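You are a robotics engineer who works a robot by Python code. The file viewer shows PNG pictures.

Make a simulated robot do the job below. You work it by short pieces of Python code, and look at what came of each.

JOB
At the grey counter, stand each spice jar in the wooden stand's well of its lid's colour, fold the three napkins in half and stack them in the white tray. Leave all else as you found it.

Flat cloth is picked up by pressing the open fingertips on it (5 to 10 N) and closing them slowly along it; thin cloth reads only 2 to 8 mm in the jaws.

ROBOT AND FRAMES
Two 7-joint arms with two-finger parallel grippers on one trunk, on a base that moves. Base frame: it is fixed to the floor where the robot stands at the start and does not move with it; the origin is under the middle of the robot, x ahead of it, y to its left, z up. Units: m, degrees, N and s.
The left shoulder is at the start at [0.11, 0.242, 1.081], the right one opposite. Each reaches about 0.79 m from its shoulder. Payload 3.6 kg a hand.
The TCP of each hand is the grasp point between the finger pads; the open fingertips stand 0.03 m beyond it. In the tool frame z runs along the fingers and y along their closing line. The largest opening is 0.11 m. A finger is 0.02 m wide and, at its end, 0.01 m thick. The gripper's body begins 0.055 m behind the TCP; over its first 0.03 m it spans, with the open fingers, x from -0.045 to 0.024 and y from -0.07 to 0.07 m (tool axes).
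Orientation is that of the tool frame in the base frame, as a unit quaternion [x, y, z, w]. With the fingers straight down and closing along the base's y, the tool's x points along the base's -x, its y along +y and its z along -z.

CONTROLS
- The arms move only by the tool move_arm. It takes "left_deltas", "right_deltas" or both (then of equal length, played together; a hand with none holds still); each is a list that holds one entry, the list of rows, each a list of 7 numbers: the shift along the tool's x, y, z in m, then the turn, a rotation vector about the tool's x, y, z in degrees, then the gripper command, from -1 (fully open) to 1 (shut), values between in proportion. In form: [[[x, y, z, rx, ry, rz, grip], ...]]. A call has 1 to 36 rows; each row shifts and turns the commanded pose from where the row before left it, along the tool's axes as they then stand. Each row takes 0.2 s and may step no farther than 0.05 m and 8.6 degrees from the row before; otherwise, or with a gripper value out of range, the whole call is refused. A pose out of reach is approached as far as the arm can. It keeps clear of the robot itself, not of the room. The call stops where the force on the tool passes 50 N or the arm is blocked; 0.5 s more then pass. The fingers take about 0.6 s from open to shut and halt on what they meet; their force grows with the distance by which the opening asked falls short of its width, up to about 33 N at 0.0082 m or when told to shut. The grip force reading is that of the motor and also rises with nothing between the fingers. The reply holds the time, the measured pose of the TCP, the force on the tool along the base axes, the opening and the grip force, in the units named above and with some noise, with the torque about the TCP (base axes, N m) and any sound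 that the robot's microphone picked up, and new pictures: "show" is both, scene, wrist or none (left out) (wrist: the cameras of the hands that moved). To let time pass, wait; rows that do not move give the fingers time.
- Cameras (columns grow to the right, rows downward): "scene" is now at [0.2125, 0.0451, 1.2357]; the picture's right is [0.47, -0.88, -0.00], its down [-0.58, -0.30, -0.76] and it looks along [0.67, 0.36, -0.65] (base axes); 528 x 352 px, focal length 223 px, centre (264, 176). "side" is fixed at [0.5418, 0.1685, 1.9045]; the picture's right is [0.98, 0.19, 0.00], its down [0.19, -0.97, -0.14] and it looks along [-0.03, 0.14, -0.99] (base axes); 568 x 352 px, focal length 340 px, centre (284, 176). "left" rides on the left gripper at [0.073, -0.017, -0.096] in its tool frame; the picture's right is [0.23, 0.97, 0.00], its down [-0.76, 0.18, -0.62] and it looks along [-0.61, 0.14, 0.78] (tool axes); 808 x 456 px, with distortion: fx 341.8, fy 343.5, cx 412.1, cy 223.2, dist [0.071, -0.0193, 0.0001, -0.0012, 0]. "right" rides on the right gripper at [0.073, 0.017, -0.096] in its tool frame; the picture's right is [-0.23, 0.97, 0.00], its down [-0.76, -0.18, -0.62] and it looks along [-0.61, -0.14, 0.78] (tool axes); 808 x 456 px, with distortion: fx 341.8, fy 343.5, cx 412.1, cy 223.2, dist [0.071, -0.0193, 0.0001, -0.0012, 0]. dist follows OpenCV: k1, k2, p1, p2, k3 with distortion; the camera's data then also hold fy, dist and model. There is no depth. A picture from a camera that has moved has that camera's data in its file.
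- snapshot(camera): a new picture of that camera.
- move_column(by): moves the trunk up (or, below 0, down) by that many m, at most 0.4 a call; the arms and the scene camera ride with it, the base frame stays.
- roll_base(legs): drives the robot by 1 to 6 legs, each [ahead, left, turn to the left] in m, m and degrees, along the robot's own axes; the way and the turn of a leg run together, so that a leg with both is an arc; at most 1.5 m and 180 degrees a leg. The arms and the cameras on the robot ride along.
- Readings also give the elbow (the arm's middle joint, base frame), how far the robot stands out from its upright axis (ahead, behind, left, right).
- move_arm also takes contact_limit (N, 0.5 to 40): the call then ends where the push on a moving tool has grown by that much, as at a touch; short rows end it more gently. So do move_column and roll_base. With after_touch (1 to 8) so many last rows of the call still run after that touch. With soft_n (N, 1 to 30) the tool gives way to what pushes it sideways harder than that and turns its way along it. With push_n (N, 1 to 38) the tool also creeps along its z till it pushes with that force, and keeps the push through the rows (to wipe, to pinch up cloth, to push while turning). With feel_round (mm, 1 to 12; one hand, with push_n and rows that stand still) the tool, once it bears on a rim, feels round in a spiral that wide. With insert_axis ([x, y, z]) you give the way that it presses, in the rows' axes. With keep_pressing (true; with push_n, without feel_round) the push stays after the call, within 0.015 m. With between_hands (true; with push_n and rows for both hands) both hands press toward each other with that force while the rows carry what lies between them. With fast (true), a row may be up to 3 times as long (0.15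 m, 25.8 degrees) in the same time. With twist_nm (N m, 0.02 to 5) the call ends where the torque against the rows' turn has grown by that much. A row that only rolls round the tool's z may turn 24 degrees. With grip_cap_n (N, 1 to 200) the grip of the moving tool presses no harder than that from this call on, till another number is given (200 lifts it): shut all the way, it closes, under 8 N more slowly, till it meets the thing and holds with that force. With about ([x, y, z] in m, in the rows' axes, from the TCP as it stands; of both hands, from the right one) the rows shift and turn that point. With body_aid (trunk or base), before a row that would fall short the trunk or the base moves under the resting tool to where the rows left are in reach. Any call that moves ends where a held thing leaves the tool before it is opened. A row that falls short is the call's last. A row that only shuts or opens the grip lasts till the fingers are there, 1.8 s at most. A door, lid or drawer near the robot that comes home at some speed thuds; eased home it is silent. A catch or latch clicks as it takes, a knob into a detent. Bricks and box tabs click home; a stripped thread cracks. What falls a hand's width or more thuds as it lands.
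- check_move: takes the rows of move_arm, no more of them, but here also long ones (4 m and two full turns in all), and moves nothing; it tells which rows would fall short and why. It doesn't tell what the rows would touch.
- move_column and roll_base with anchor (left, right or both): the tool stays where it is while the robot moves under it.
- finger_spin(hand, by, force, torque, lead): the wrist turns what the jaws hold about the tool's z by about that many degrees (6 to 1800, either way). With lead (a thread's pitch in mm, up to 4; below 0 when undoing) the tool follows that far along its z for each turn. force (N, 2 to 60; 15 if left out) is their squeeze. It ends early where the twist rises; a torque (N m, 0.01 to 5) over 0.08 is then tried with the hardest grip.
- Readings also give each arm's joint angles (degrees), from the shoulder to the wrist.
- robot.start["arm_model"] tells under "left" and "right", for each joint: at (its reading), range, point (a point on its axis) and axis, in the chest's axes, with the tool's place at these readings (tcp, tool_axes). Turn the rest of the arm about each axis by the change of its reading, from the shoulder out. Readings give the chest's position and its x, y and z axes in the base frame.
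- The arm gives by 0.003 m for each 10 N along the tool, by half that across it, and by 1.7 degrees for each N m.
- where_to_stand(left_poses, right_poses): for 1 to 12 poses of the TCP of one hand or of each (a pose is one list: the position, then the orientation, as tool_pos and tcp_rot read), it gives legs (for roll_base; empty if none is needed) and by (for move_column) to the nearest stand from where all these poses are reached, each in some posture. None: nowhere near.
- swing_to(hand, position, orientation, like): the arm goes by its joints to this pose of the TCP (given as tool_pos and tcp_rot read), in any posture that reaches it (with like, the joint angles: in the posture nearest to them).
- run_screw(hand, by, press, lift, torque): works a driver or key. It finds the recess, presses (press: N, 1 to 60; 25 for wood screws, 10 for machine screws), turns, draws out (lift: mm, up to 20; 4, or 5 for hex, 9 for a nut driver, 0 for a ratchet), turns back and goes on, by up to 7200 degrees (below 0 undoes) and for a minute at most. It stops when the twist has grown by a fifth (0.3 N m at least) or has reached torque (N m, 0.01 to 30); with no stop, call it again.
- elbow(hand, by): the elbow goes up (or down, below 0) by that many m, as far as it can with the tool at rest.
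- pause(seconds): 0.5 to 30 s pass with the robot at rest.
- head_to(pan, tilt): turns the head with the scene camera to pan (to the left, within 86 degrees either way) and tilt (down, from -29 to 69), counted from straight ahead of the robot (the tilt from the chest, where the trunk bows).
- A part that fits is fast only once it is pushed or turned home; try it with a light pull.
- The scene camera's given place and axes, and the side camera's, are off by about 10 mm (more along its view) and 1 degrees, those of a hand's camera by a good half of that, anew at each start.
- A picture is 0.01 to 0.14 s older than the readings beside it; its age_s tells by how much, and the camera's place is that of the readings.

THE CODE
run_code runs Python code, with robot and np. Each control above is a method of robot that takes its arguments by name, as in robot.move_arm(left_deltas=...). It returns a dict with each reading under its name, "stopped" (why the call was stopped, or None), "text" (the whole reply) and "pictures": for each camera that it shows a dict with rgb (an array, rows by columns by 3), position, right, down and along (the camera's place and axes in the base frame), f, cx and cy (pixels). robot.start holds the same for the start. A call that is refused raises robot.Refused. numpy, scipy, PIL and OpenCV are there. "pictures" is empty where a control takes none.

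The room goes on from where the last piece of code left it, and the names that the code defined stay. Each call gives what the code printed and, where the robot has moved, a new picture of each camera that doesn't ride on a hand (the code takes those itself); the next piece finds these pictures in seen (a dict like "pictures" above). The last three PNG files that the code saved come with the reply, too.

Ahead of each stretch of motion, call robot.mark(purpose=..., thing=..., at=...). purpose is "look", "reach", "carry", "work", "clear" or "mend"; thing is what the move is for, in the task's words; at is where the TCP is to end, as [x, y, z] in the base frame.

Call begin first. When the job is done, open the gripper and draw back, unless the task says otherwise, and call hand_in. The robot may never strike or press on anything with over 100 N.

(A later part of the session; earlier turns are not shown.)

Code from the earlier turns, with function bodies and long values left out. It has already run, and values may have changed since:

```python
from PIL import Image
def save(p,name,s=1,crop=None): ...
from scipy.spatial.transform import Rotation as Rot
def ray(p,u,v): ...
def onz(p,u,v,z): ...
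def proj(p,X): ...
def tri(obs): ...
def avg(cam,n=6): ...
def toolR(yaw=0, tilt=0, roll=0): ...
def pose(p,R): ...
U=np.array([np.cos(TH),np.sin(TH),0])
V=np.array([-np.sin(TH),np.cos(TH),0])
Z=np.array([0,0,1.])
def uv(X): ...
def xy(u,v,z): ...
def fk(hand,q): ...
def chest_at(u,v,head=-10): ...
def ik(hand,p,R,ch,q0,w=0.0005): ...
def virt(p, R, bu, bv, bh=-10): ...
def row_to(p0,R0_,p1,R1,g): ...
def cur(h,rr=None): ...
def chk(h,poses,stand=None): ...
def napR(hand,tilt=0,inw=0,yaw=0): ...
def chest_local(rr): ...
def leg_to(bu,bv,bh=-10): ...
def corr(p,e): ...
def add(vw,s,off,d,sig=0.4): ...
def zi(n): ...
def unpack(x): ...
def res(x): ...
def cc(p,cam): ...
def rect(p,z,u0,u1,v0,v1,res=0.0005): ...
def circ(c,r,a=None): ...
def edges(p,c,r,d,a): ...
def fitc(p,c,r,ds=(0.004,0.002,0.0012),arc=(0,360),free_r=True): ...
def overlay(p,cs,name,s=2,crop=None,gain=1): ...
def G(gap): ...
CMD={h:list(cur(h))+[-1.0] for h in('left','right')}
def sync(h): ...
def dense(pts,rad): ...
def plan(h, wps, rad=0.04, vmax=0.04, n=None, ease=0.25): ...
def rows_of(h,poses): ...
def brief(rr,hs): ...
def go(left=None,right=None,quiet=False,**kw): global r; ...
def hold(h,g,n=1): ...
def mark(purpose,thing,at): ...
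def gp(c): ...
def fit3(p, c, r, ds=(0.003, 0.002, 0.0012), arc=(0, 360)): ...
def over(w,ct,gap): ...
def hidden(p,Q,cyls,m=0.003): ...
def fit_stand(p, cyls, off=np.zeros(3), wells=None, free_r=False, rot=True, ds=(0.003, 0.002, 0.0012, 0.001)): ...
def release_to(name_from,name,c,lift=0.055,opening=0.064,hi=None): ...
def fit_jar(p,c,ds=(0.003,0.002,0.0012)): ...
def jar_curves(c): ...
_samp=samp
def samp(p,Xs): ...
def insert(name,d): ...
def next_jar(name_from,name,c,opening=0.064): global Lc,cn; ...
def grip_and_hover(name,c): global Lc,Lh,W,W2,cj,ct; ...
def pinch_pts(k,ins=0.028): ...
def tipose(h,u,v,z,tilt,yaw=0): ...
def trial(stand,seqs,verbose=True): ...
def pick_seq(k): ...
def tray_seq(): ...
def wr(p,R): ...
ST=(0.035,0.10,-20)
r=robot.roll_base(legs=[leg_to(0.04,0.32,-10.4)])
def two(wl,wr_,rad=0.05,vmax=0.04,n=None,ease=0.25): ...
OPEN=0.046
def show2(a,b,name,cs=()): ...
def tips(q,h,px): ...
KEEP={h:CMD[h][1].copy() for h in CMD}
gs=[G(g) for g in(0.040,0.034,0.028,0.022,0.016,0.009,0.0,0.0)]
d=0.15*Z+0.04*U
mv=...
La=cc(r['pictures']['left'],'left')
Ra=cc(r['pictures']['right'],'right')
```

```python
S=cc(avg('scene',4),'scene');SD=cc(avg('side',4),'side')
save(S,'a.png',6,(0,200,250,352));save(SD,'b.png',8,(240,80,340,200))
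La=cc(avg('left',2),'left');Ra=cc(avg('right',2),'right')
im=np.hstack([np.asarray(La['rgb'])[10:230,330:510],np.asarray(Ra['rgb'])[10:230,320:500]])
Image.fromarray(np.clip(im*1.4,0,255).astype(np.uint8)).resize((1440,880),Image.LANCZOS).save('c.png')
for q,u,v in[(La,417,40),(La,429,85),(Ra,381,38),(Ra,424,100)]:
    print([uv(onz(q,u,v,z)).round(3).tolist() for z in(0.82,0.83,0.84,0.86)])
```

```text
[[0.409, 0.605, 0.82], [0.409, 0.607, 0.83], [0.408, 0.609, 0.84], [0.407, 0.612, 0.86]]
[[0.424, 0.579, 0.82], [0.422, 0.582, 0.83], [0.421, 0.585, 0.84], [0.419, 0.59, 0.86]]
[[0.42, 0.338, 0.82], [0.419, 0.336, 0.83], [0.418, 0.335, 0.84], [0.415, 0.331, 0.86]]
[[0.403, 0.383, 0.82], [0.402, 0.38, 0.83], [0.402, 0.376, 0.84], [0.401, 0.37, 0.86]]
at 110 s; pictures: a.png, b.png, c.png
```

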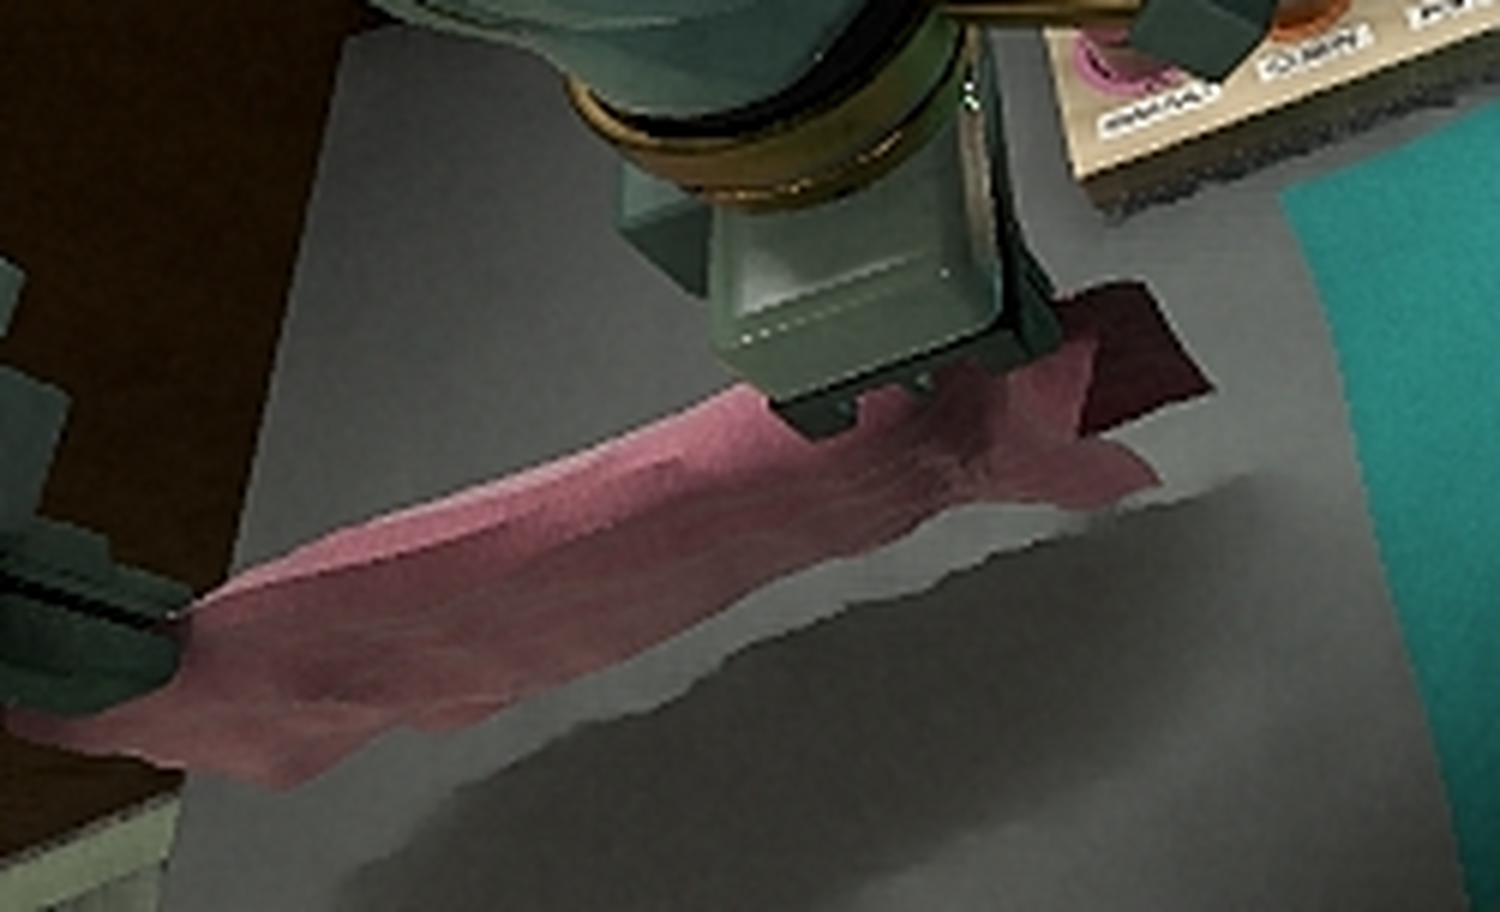

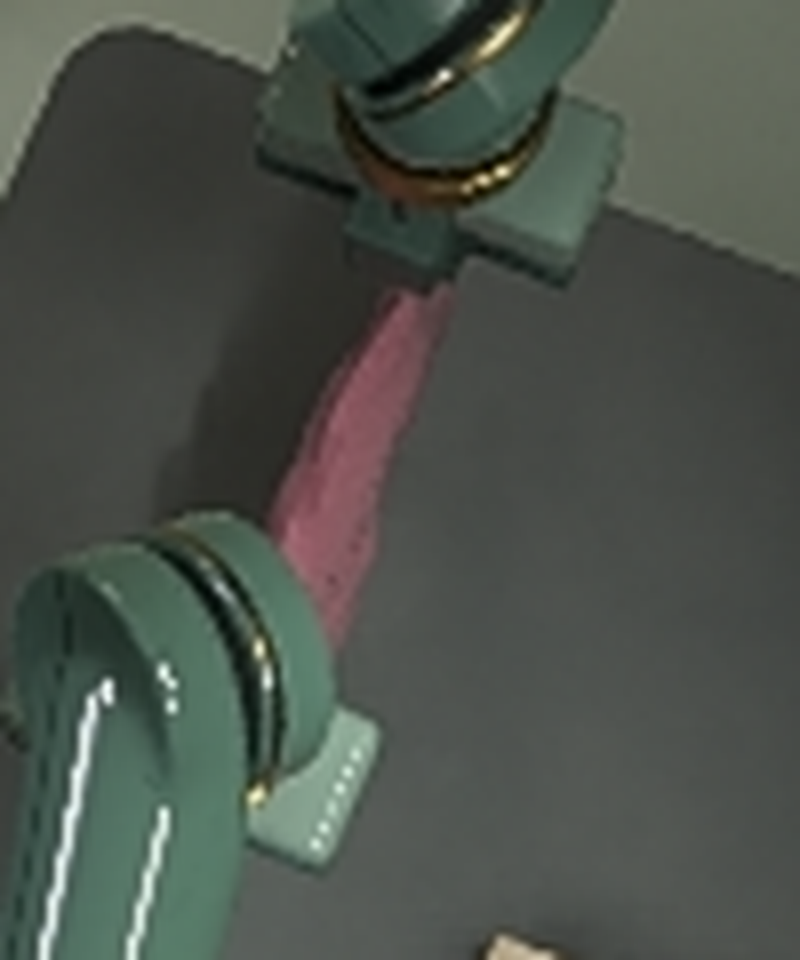

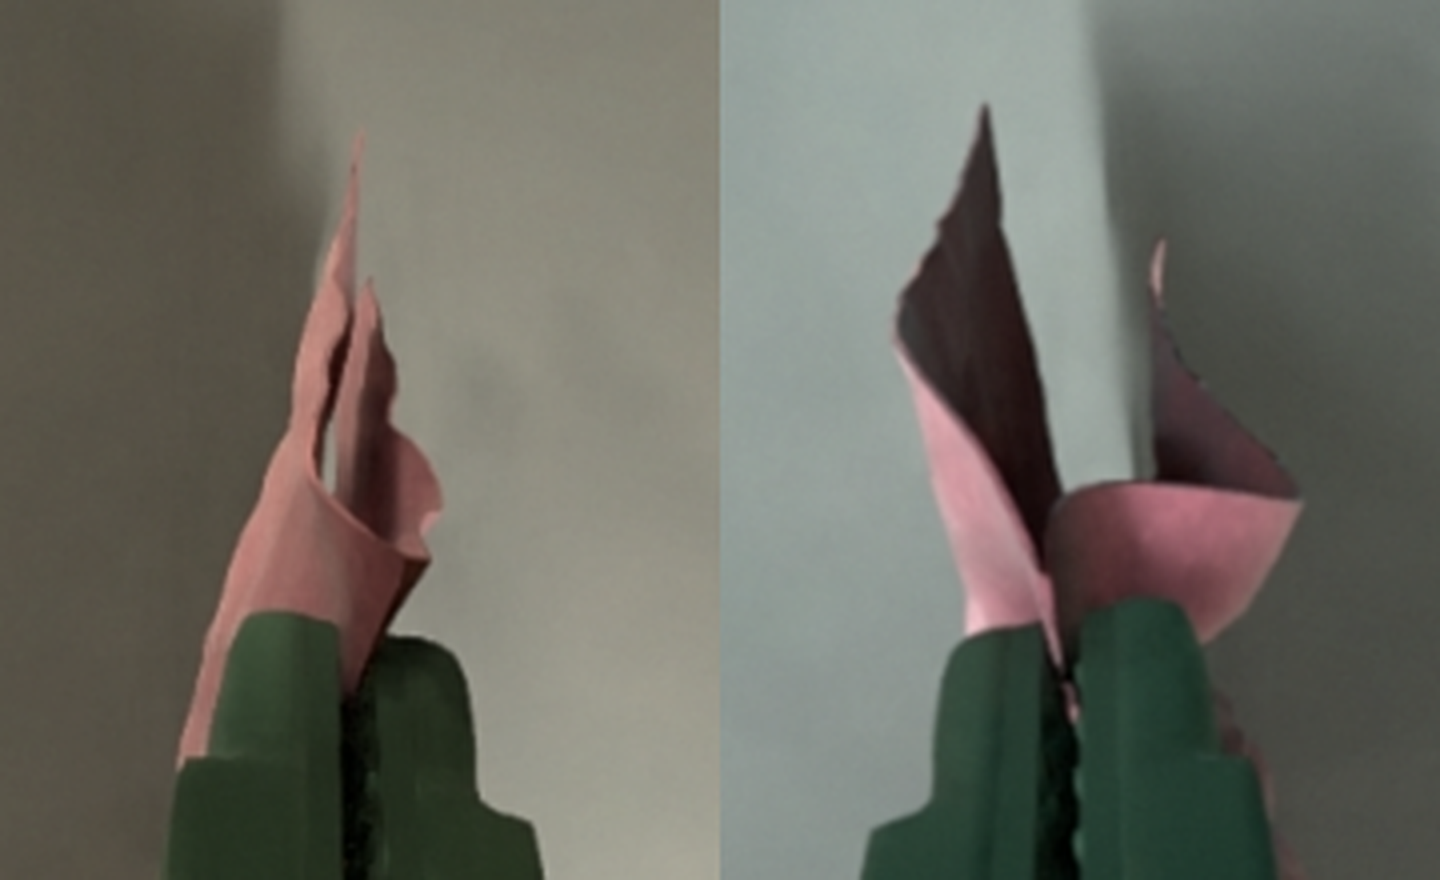

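```python
for n,o in dict(fr=[(S,1213/6,200+388/6),(Ra,320+265/4,10+103/4)],nr=[(S,1162/6,200+484/6),(Ra,320+442/4,10+240/4)],nl=[(S,285/6,200+790/6),(La,330+362/4,10+128/4)],
   bulge_far=[(S,1143/6,200+283/6),(Ra,320+176/4,10+320/4)],bulge_near=[(S,1097/6,200+345/6),(Ra,320+584/4,10+500/4)]).items():
    a,e=tri(o);print(n,uv(a),e)
def rectv(p,u,v0,v1,z0,z1,res=0.0004):
    zs_=np.arange(z1,z0,-res);vs=np.arange(v1,v0,-res);zz,vv=np.meshgrid(zs_,vs,indexing='ij')
    c,ok=_samp(p,u*U+vv.reshape(-1,1)*V+zz.reshape(-1,1)*Z);c[~ok]=0
    return c.reshape(len(zs_),len(vs),3).astype(np.uint8)
Image.fromarray(rectv(S,0.408,0.30,0.66,0.78,1.0)).save('a.png')
```

```text
fr [0.4137 0.3341 0.849 ] [0.0013, 0.0013]
nr [0.3933 0.36   0.8391] [0.0002, 0.0002]
nl [0.4095 0.6104 0.8523] [0.0003, 0.0003]
bulge_far [0.4209 0.3383 0.9245] [0.0014, 0.0014]
bulge_near [0.3847 0.3477 0.9686] [0.001, 0.001]
at 110 s; pictures: a.png
```

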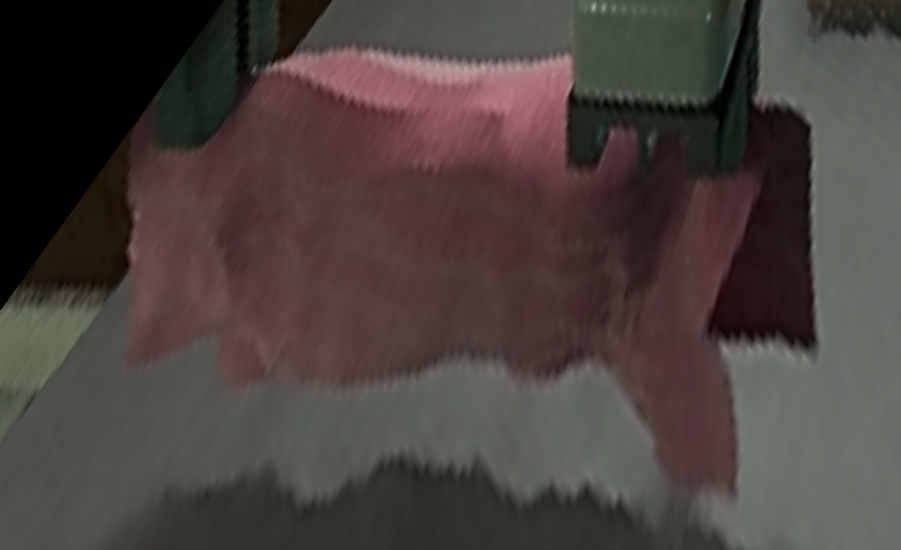

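```python
def pair_state():
    t={h:CMD[h][0]+0.03*CMD[h][1][:,2] for h in CMD};c=(t['left']+t['right'])/2;d=t['left']-t['right']
    z=(CMD['left'][1][:,2]+CMD['right'][1][:,2])/2
    yaw=np.degrees(np.arctan2(-(d@U),d@V));fw=Rot.from_euler('z',yaw,degrees=True).apply(U)
    return np.r_[uv(c),yaw,np.degrees(np.arctan2(z@fw,-z[2])),np.linalg.norm(d[:2])/2]
def pair_pose(s):
    Rz=Rot.from_euler('z',s[3],degrees=True).as_matrix();out={}
    for h,sg in(('left',1),('right',-1)):
        R=Rz@napR(h,s[4]);out[h]=(xy(*s[:3])+sg*s[5]*(Rz@V)-0.03*R[:,2],R)
    return out
def pair_plan(states,g=None,rad=0.05,vmax=0.035,ease=0.3,n=None,blend=True):
    s0=pair_state();sc_=np.array([1,1,1,0.003,0.003,1]);Q,tag=dense([s0*sc_]+[np.array(s,float)*sc_ for s in states],rad)
    S_=np.r_[0,np.cumsum(np.linalg.norm(np.diff(Q,axis=0),axis=1)+1e-9)]
    if n is None: n=max(2,int(np.ceil(S_[-1]/vmax/(1-ease))))
    t=np.linspace(0,1,201);vel=np.minimum(1,np.minimum(t,1-t)/max(ease,1e-6)+0.1);pos=np.r_[0,np.cumsum((vel[1:]+vel[:-1])/2)];pos/=pos[-1]
    out={'left':[],'right':[]};P0=pair_pose(s0)
    for i,s_ in enumerate(np.interp(np.arange(1,n+1)/n,t,pos)*S_[-1]):
        st=np.array([np.interp(s_,S_,Q[:,k]) for k in range(6)])/sc_;PPs=pair_pose(st);w=1-s_/S_[-1]
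        for h in out:
            dR=Rot.from_matrix(P0[h][1].T@CMD[h][1]).as_rotvec();dp=CMD[h][0]-P0[h][0]
            out[h].append((PPs[h][0]+w*dp,PPs[h][1]@Rot.from_rotvec(w*dR).as_matrix(),CMD[h][2] if g is None else g))
    return out
def chk2(mv): return robot.check_move(left_deltas=[rows_of('left',mv['left'])],right_deltas=[rows_of('right',mv['right'])])['text']
TV=-0.171;TY=-0.7
mark('carry','pink napkin',xy(0.59,TV+0.104,0.845))
r=robot.roll_base(legs=[leg_to(*ST)])
print(r['stopped'],uv(r['robot x, y, heading'][:2]+[0]),r['robot x, y, heading'],r['stands out'])
for h in CMD: sync(h)
brief(r,['left','right'])
s0=pair_state();print(s0);HS=s0[5]
mv=pair_plan([(0.47,-0.08,0.965,TY,12,HS),(0.685,TV,0.955,TY,38,HS)],rad=0.12)
print(len(mv['left']),chk2(mv))
```

```text
None [0.0411 0.1    0.    ] [0.0578, 0.0914, -19.9] [0.45, 0.29, 0.58, 0.3]
t 112.4 stopped: None
  left uvz [0.4379 0.2955 0.9786] err [0. 0. 0.] 0.0 F [0.2, 0.1, -0.2] gap 0.002 gf 11.6 elb [0.346 0.567 1.127] q [73, 63, -65, 134, 126, -123, 19]
  right uvz [0.4049 0.0903 0.9775] err [0. 0. 0.] 0.0 F [0.6, -0.1, 0.2] gap 0.002 gf 17.1 elb [ 0.372 -0.197  1.142] q [90, 5, -85, 105, 123, -118, 50]
[ 0.4216  0.193   0.9481 -9.2021  0.2499  0.104 ]
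21 every row is in reach
at 113 s; pictures: scene, side
```

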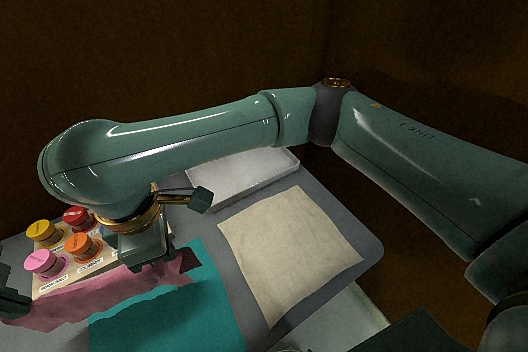

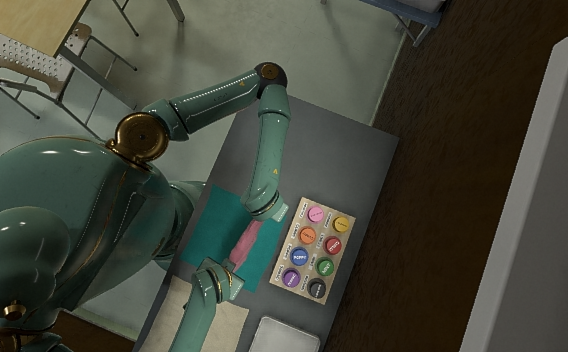

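```python
go(**mv,show='wrist');print(r['stands out'])
def views_now(n=2):
    global S,SD,La,Ra
    S=cc(avg('scene',n),'scene');SD=cc(avg('side',n),'side');La=cc(avg('left',n),'left');Ra=cc(avg('right',n),'right')
views_now()
save(La,'a.png',2);save(Ra,'b.png',2);save(S,'c.png',5,(120,80,400,260))
```

```text
t 117.3 stopped: None
  left uvz [ 0.668  -0.0665  0.9785] err [ 0.0002  0.0002 -0.0001] 0.1 F [-0.7, -1.7, 0.3] gap 0.002 gf 11.3 elb [0.425 0.197 1.123] q [85, -10, -78, 52, 64, -96, 10]
  right uvz [ 0.6655 -0.2747  0.9782] err [ 0.0003  0.0001 -0.0004] 0.4 F [0.3, 1.7, 0.5] gap 0.002 gf 17.4 elb [ 0.275 -0.35   1.074] q [70, 36, -52, 78, 72, -81, -44]
  ! left joints allow a turn about the tool's z of: [180.0, -180.0]
  ! right joints allow a turn about the tool's z of: [270.0, -130.0]
[0.71, 0.29, 0.3, 0.48]
at 118 s; pictures: scene, side, a.png, b.png, c.png
```

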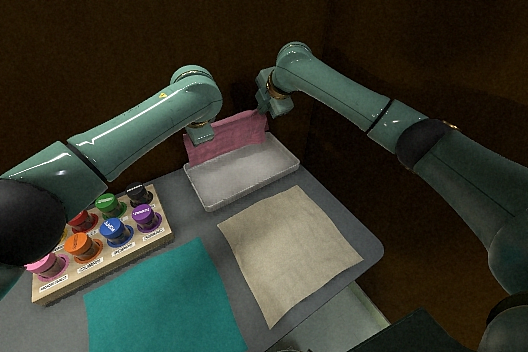

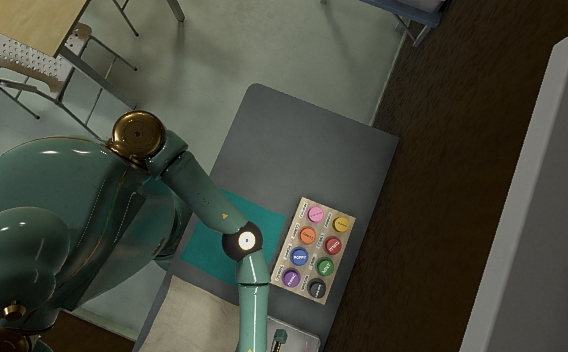

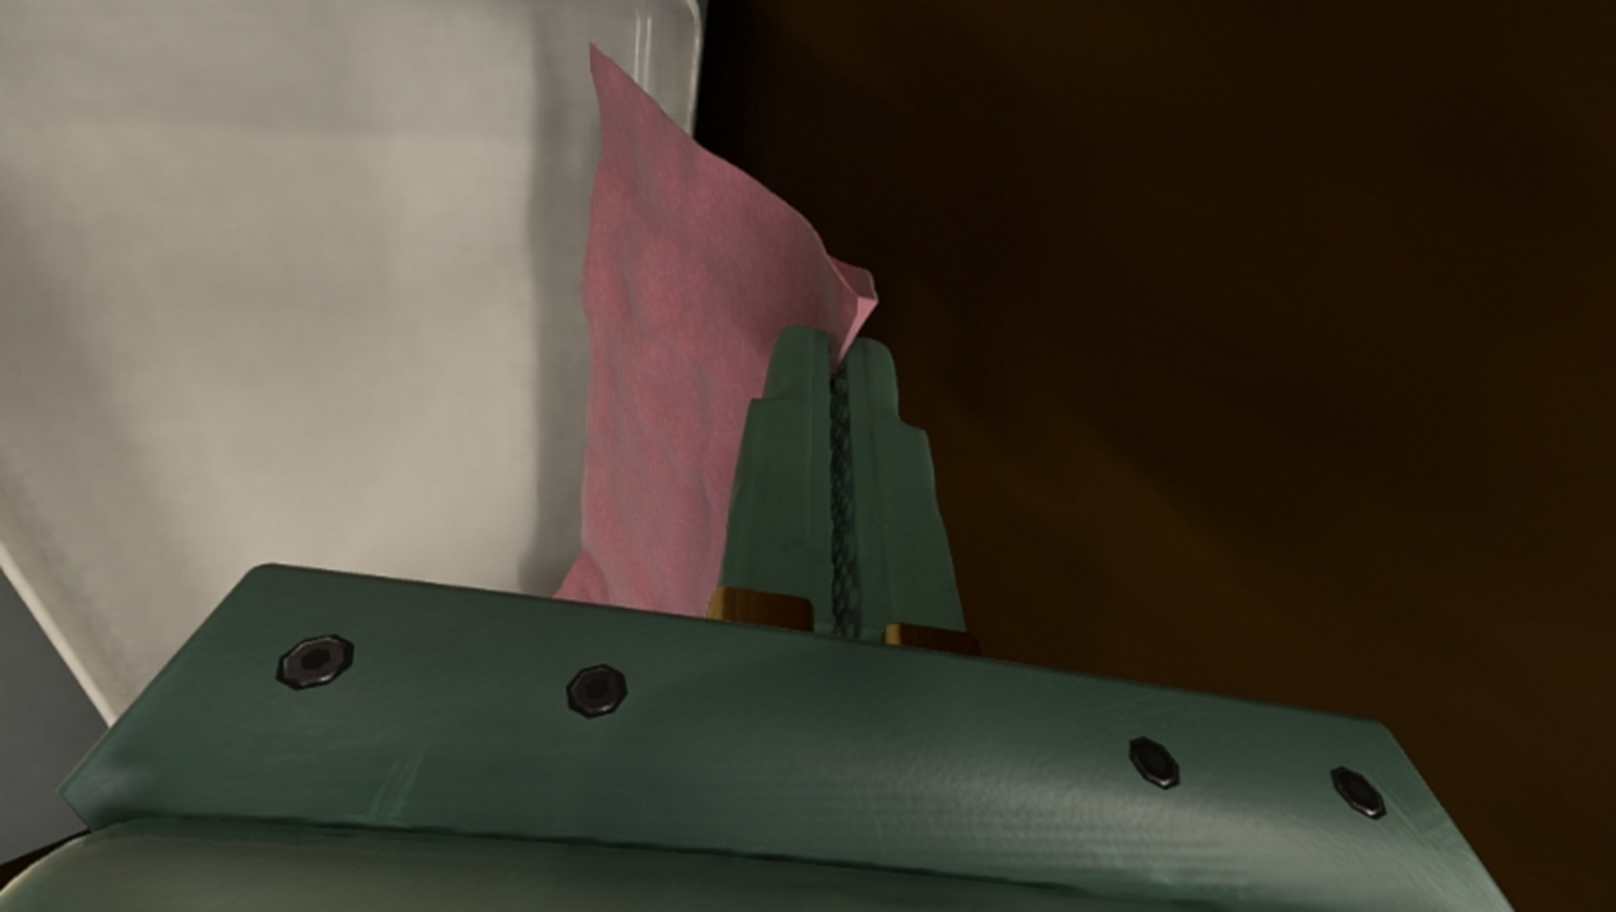

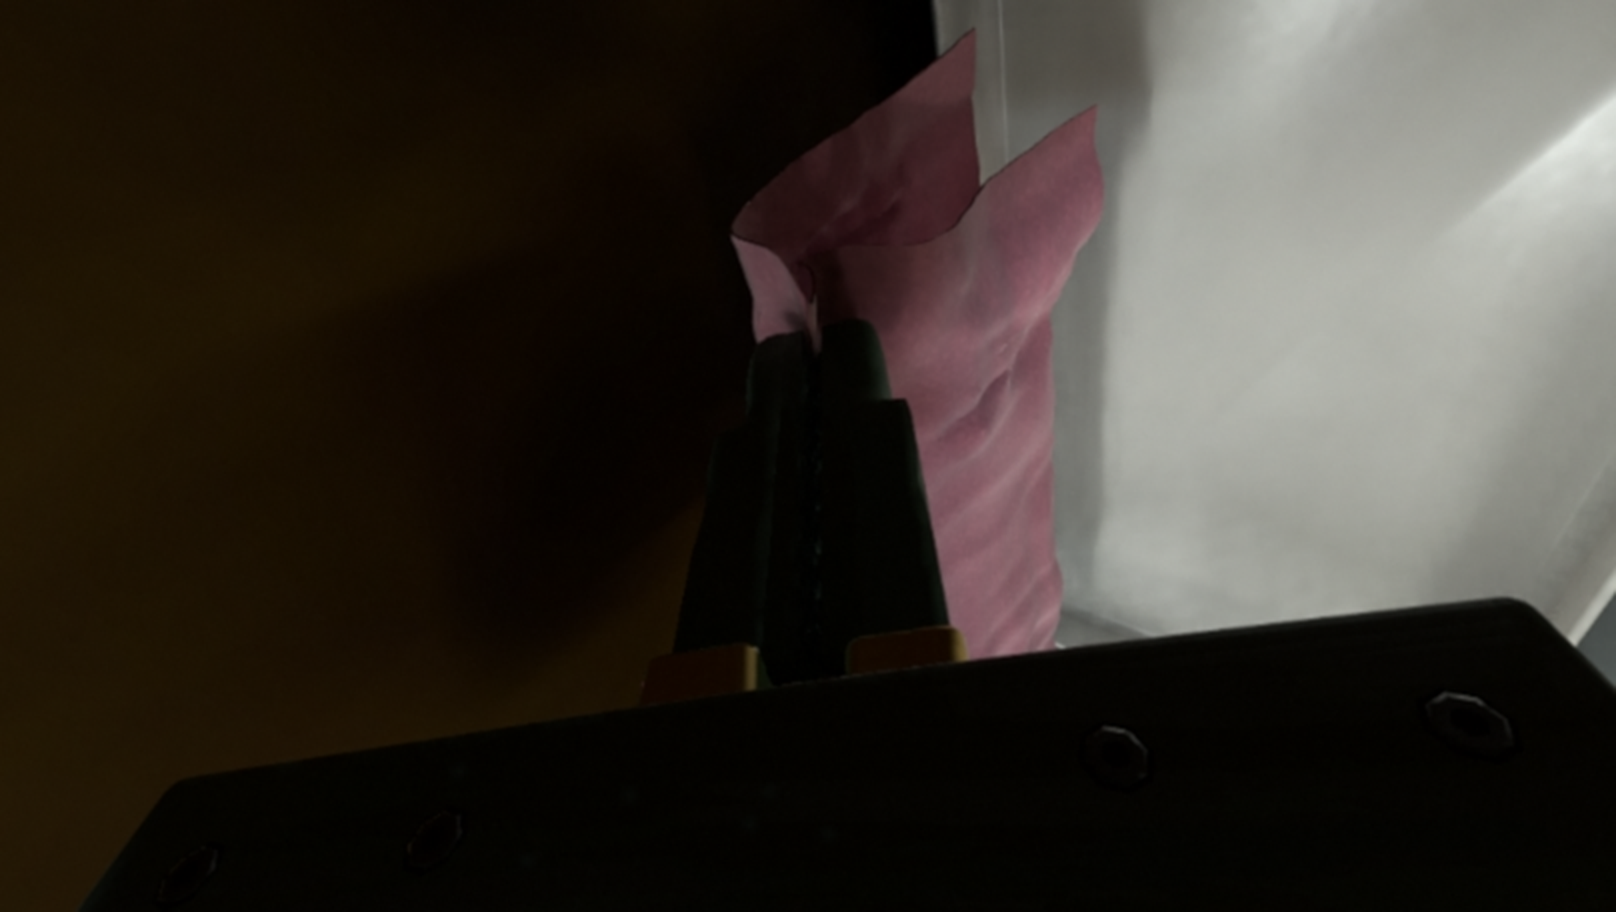

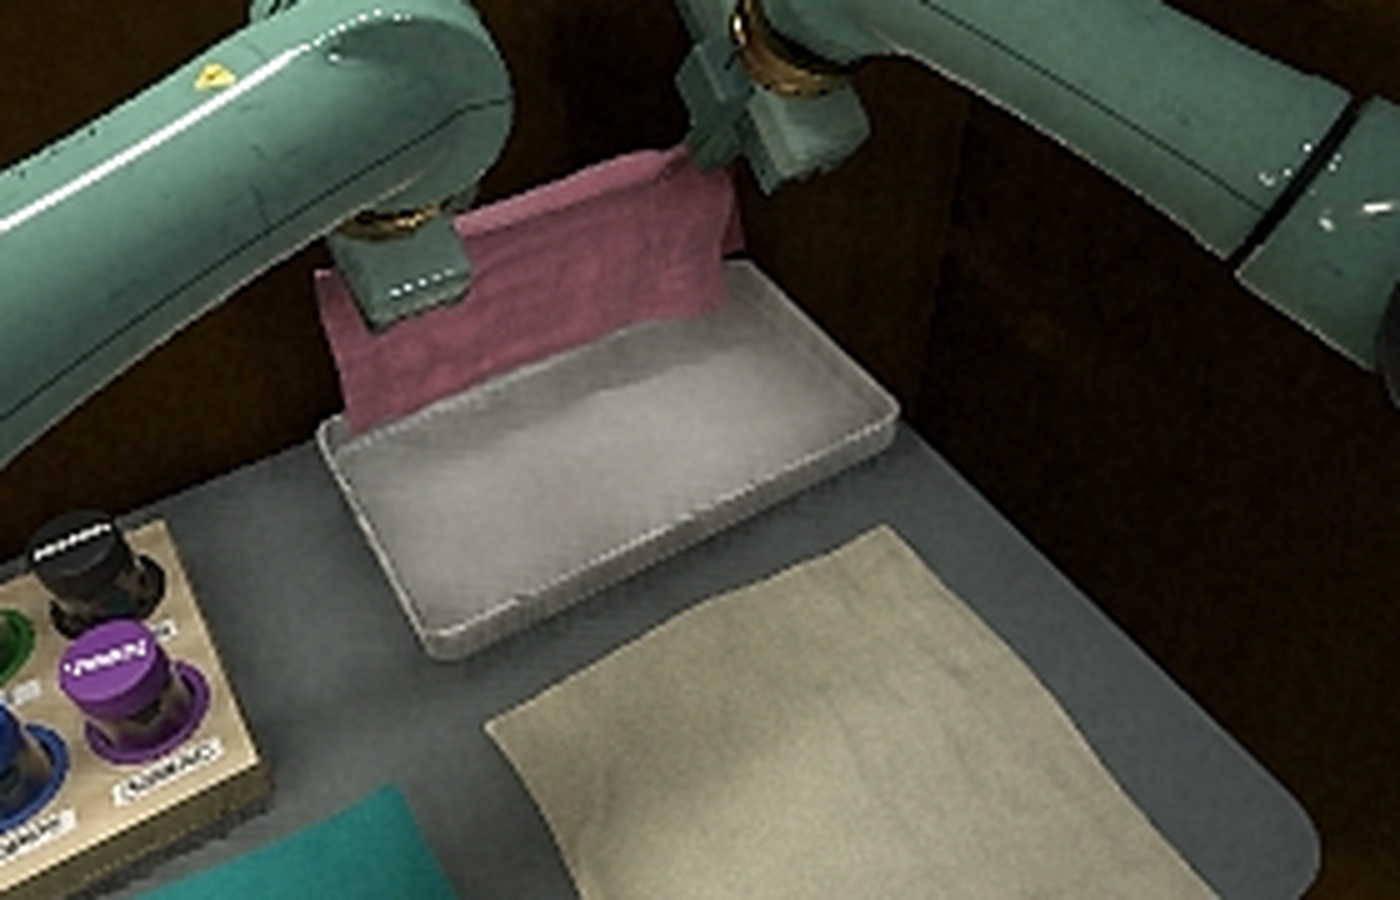

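```python
for n,o in dict(nl=[(S,120+350/5,80+433/5),(La,590/2,42/2)],nr=[(S,120+725/5,80+305/5),(Ra,1096/2,105/2)],fr=[(S,120+745/5,80+248/5),(Ra,974/2,28/2)]).items():
    a,e=tri(o);print(n,uv(a),e)
print('rim',uv(onz(La,700/2,60/2,0.83)),uv(onz(Ra,936/2,20/2,0.83)),'floor edge',uv(onz(La,638/2,40/2,0.806)),uv(onz(Ra,1001/2,40/2,0.806)))
print('front rim',uv(onz(La,50/2,625/2,0.83)),uv(onz(Ra,1595/2,615/2,0.83)))
print('tray corners',[uv(onz(S,120+u/5,80+v/5,0.83)) for u,v in((315,425),(432,642),(905,408),(748,258))])
```

```text
nl [ 0.672  -0.0285  0.8716] [0.0046, 0.0046]
nr [ 0.6746 -0.2836  0.8408] [0.0028, 0.0028]
fr [ 0.695  -0.3115  0.8644] [0.0013, 0.0013]
rim [ 0.7278 -0.045   0.83  ] [ 0.7255 -0.3091  0.83  ] floor edge [ 0.7187 -0.047   0.806 ] [ 0.7169 -0.2964  0.806 ]
front rim [ 0.5335 -0.2113  0.83  ] [ 0.5348 -0.1337  0.83  ]
tray corners [array([ 0.7323, -0.0142,  0.83  ]), array([ 0.5443, -0.0104,  0.83  ]), array([ 0.5429, -0.3297,  0.83  ]), array([ 0.7235, -0.3329,  0.83  ])]
at 118 s; pictures: none, as the robot has not moved
```

```python
hs=HS-0.0005
lay=[(0.703,TV,0.928,TY,38,hs),(0.690,TV,0.910,TY,38,hs),(0.672,TV,0.896,TY,39,hs),(0.644,TV,0.876,TY,40,hs),(0.621,TV,0.856,TY,41,hs),(0.604,TV,0.836,TY,42,hs),(0.592,TV,0.823,TY,42,hs)]
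mv=pair_plan(lay,rad=0.015,vmax=0.014,ease=0.15)
print(len(mv['left']),chk2(mv))
mark('carry','pink napkin',mv['left'][-1][0])
go(**mv);print(r['stands out'])
views_now()
save(La,'a.png',2);save(Ra,'b.png',2);save(S,'c.png',5,(120,80,400,260))
```

```text
16 every row is in reach
t 121.9 stopped: None
  left uvz [ 0.5737 -0.0669  0.8453] err [0.0005 0.0003 0.    ] 0.2 F [0.1, -0.5, 0.2] gap 0.002 gf 10.6 elb [0.4   0.217 1.037] q [69, -7, -90, 67, 49, -98, 31]
  right uvz [ 0.5711 -0.2739  0.8451] err [ 0.0005  0.0004 -0.0002] 0.3 F [0.2, 0.7, 0.8] gap 0.002 gf 16.7 elb [ 0.178 -0.384  1.015] q [46, 48, -52, 96, 50, -61, -37]
  ! left joints allow a turn about the tool's z of: [220.0, -170.0]
  ! right joints allow a turn about the tool's z of: [270.0, -200.0]
[0.62, 0.29, 0.3, 0.53]
at 122 s; pictures: scene, side, a.png, b.png, c.png
```

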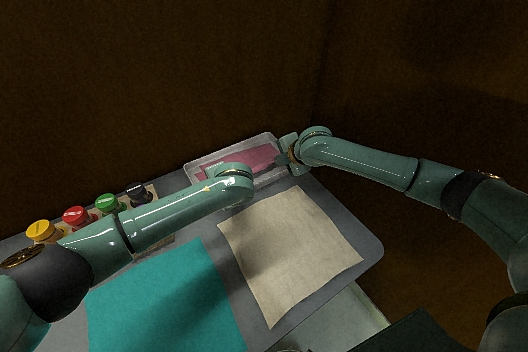

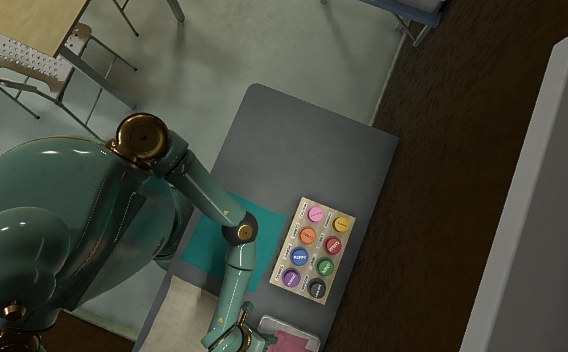

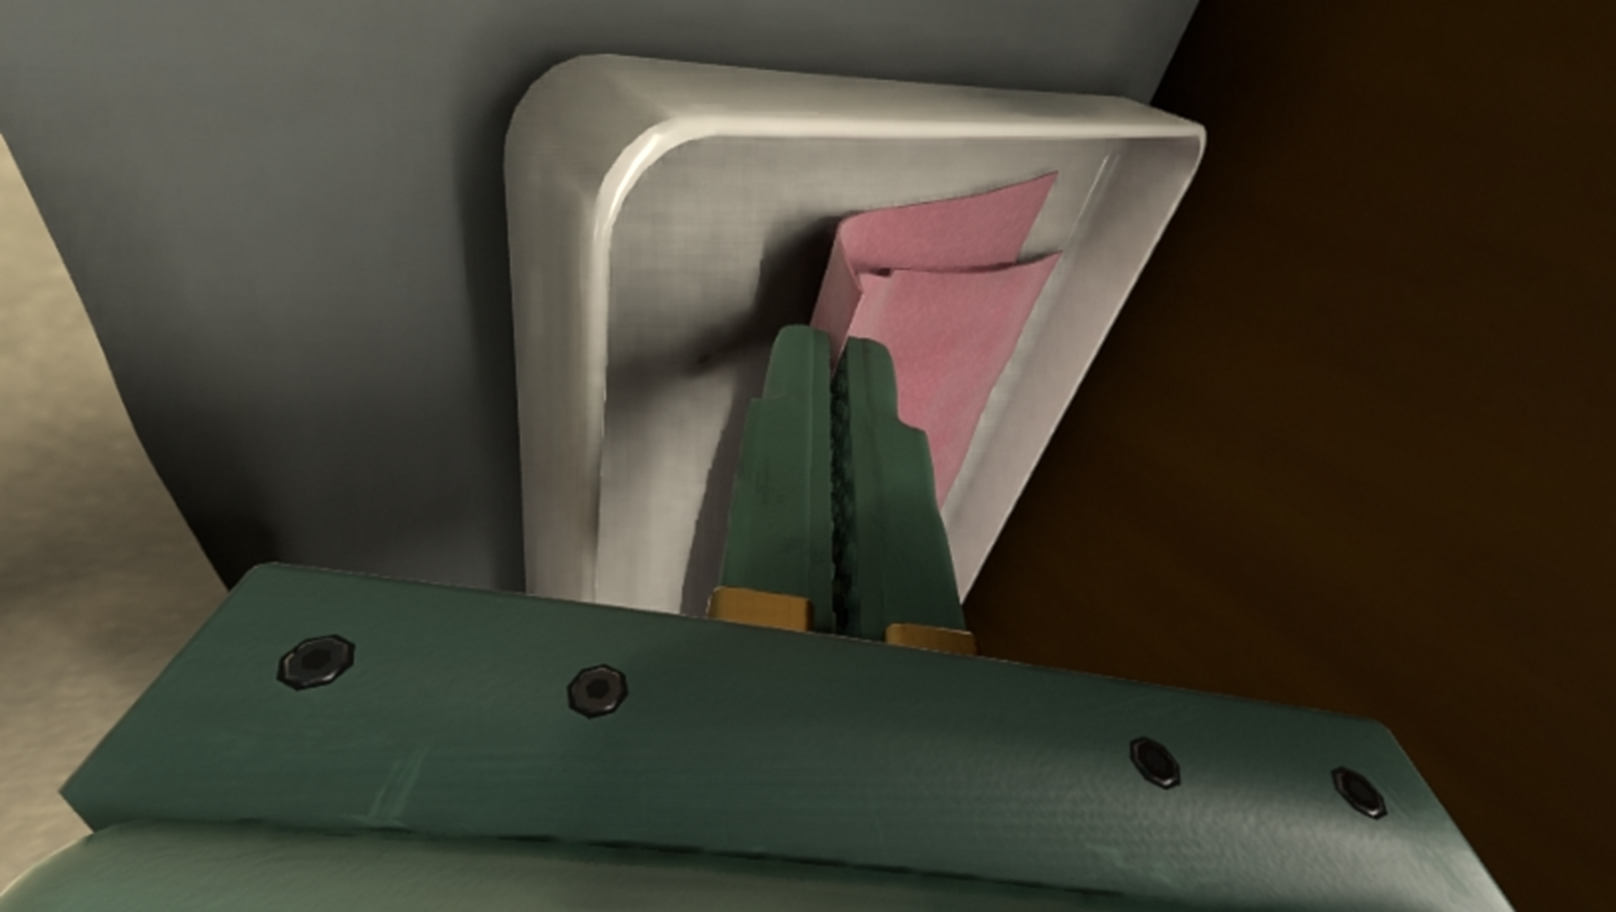

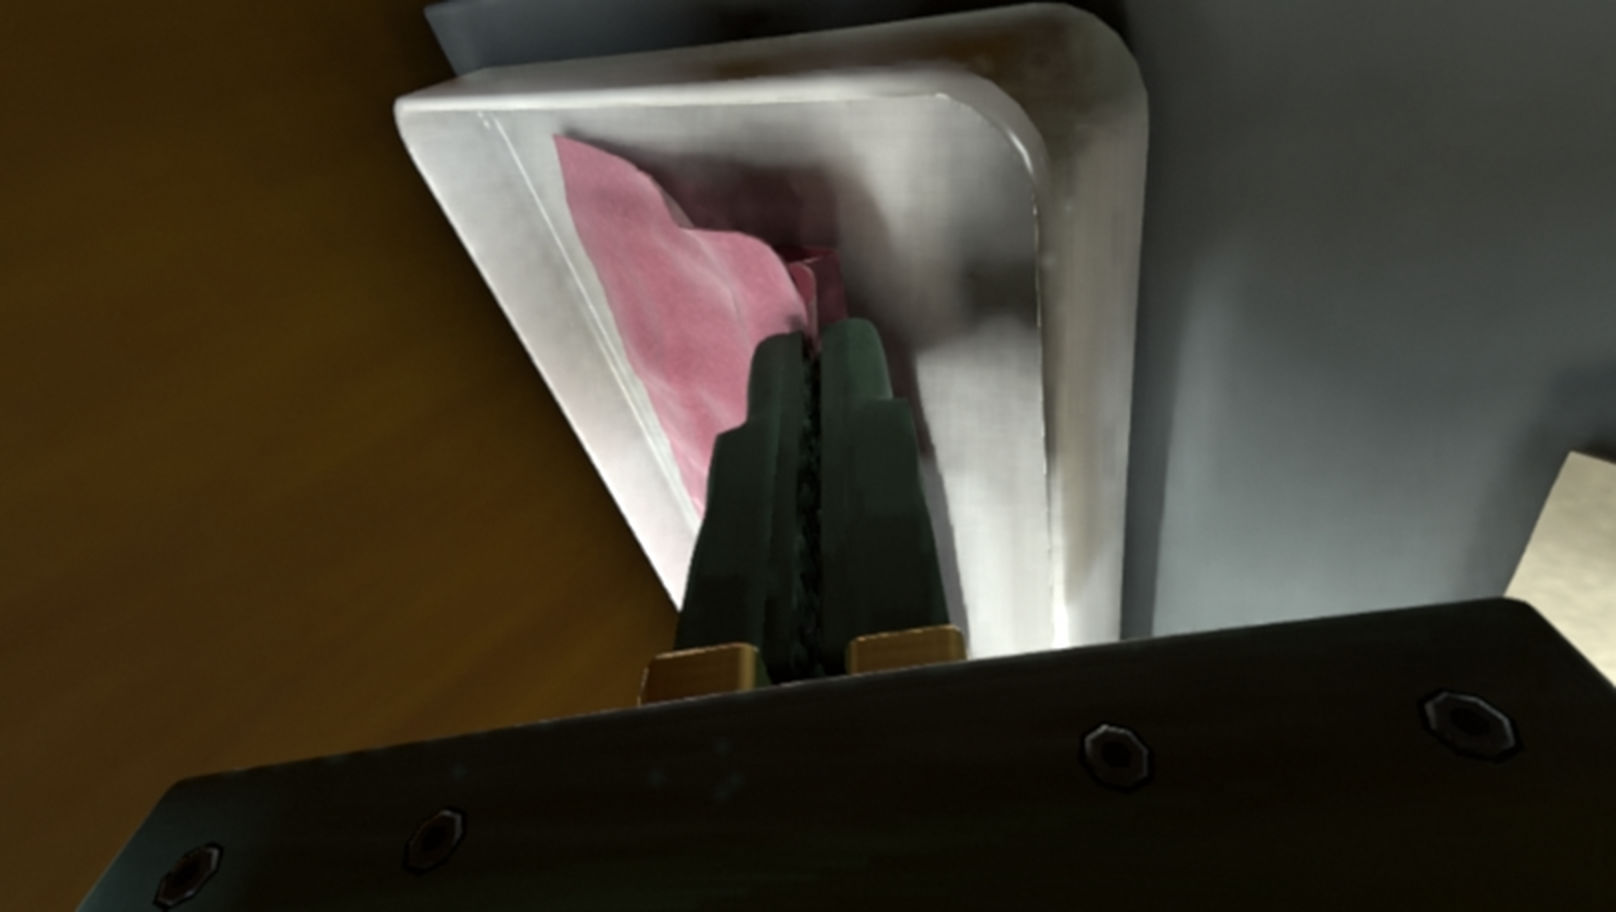

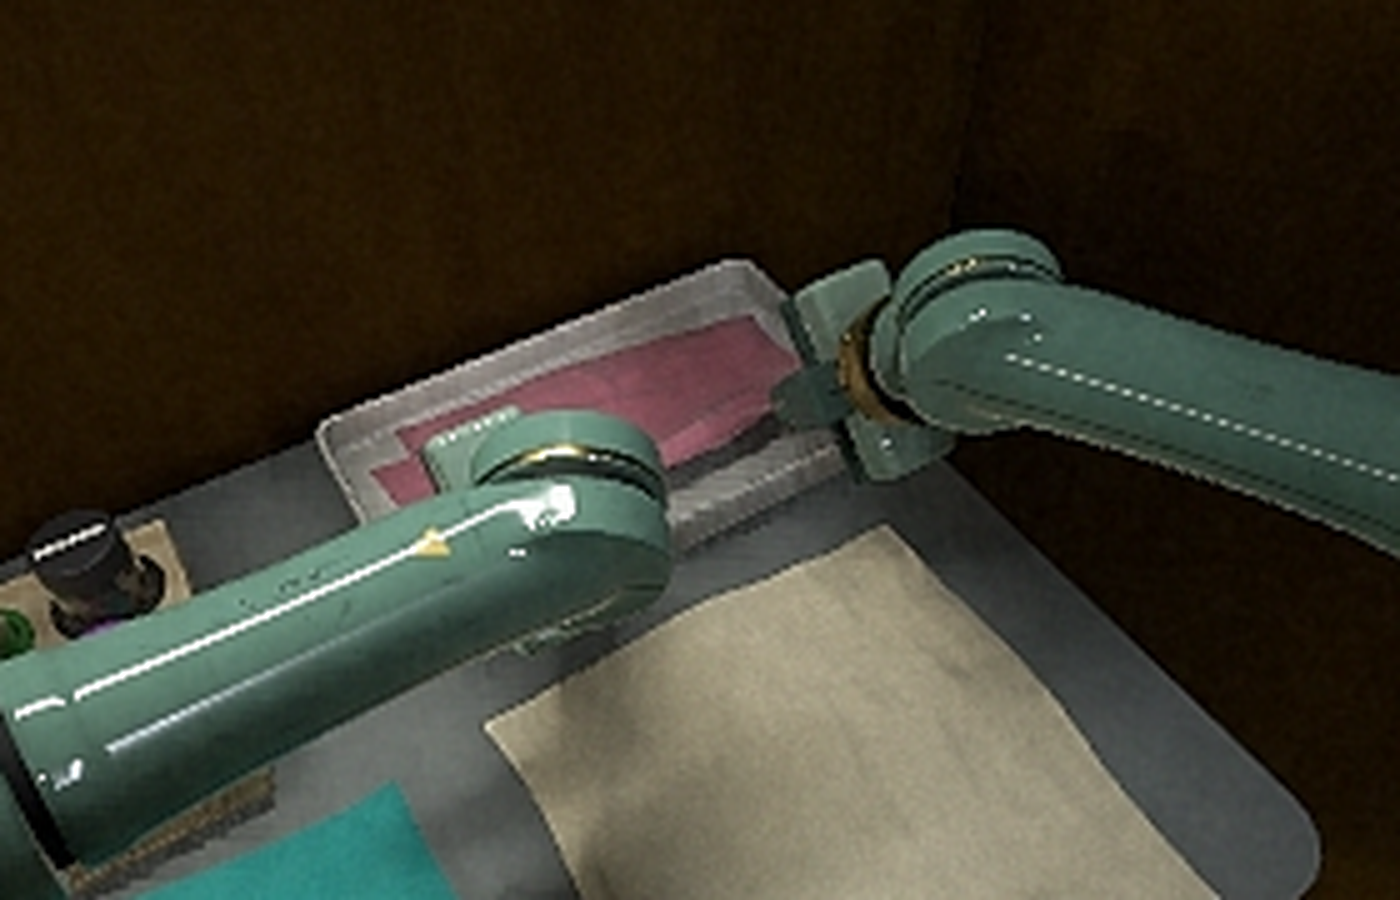

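```python
s=pair_state()
mark('clear','pink napkin',CMD['left'][0]+0.08*Z-0.04*U)
go(left=hold('left',G(0.02)),right=hold('right',G(0.02)),quiet=True)
print(r['left_finger_gap'],r['right_finger_gap'],r['left_contact_force'],r['right_contact_force'])
mv=pair_plan([(0.565,TV,0.850,TY,40,hs),(0.555,TV,0.915,TY,25,hs)],rad=0.02,vmax=0.022)
go(**mv)
views_now()
show2(La,Ra,'a.png');save(S,'c.png',5,(120,80,400,260))
def traypic(name,z=0.808,qs=None):
    ims=[rect(q,z,0.52,0.75,-0.35,0.01,0.0005) for q in (qs or (La,Ra,S,SD))]
    Image.fromarray(np.vstack([np.hstack(ims[:2]),np.hstack(ims[2:])])).save(name)
traypic('b.png')
```

```text
0.0201 0.0201 [0.3, 0.2, 0.2] [0.2, 0.1, 1.1]
t 125.6 stopped: None
  left uvz [ 0.5435 -0.0665  0.9425] err [-0.0001  0.0008  0.0003] 0.2 F [-0.1, 0.6, 0.2] gap 0.0201 gf 0.0 elb [0.418 0.218 1.071] q [75, -7, -74, 76, 79, -122, 33]
  right uvz [ 0.5408 -0.2736  0.9427] err [-0.0002  0.0007  0.0005] 0.2 F [0.0, 0.0, 0.2] gap 0.0201 gf 0.1 elb [ 0.206 -0.402  1.072] q [62, 51, -53, 103, 85, -96, -28]
  ! left joints allow a turn about the tool's z of: [200.0, -160.0]
  ! right joints allow a turn about the tool's z of: [200.0, -140.0]
at 126 s; pictures: scene, side, a.png, c.png, b.png
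```

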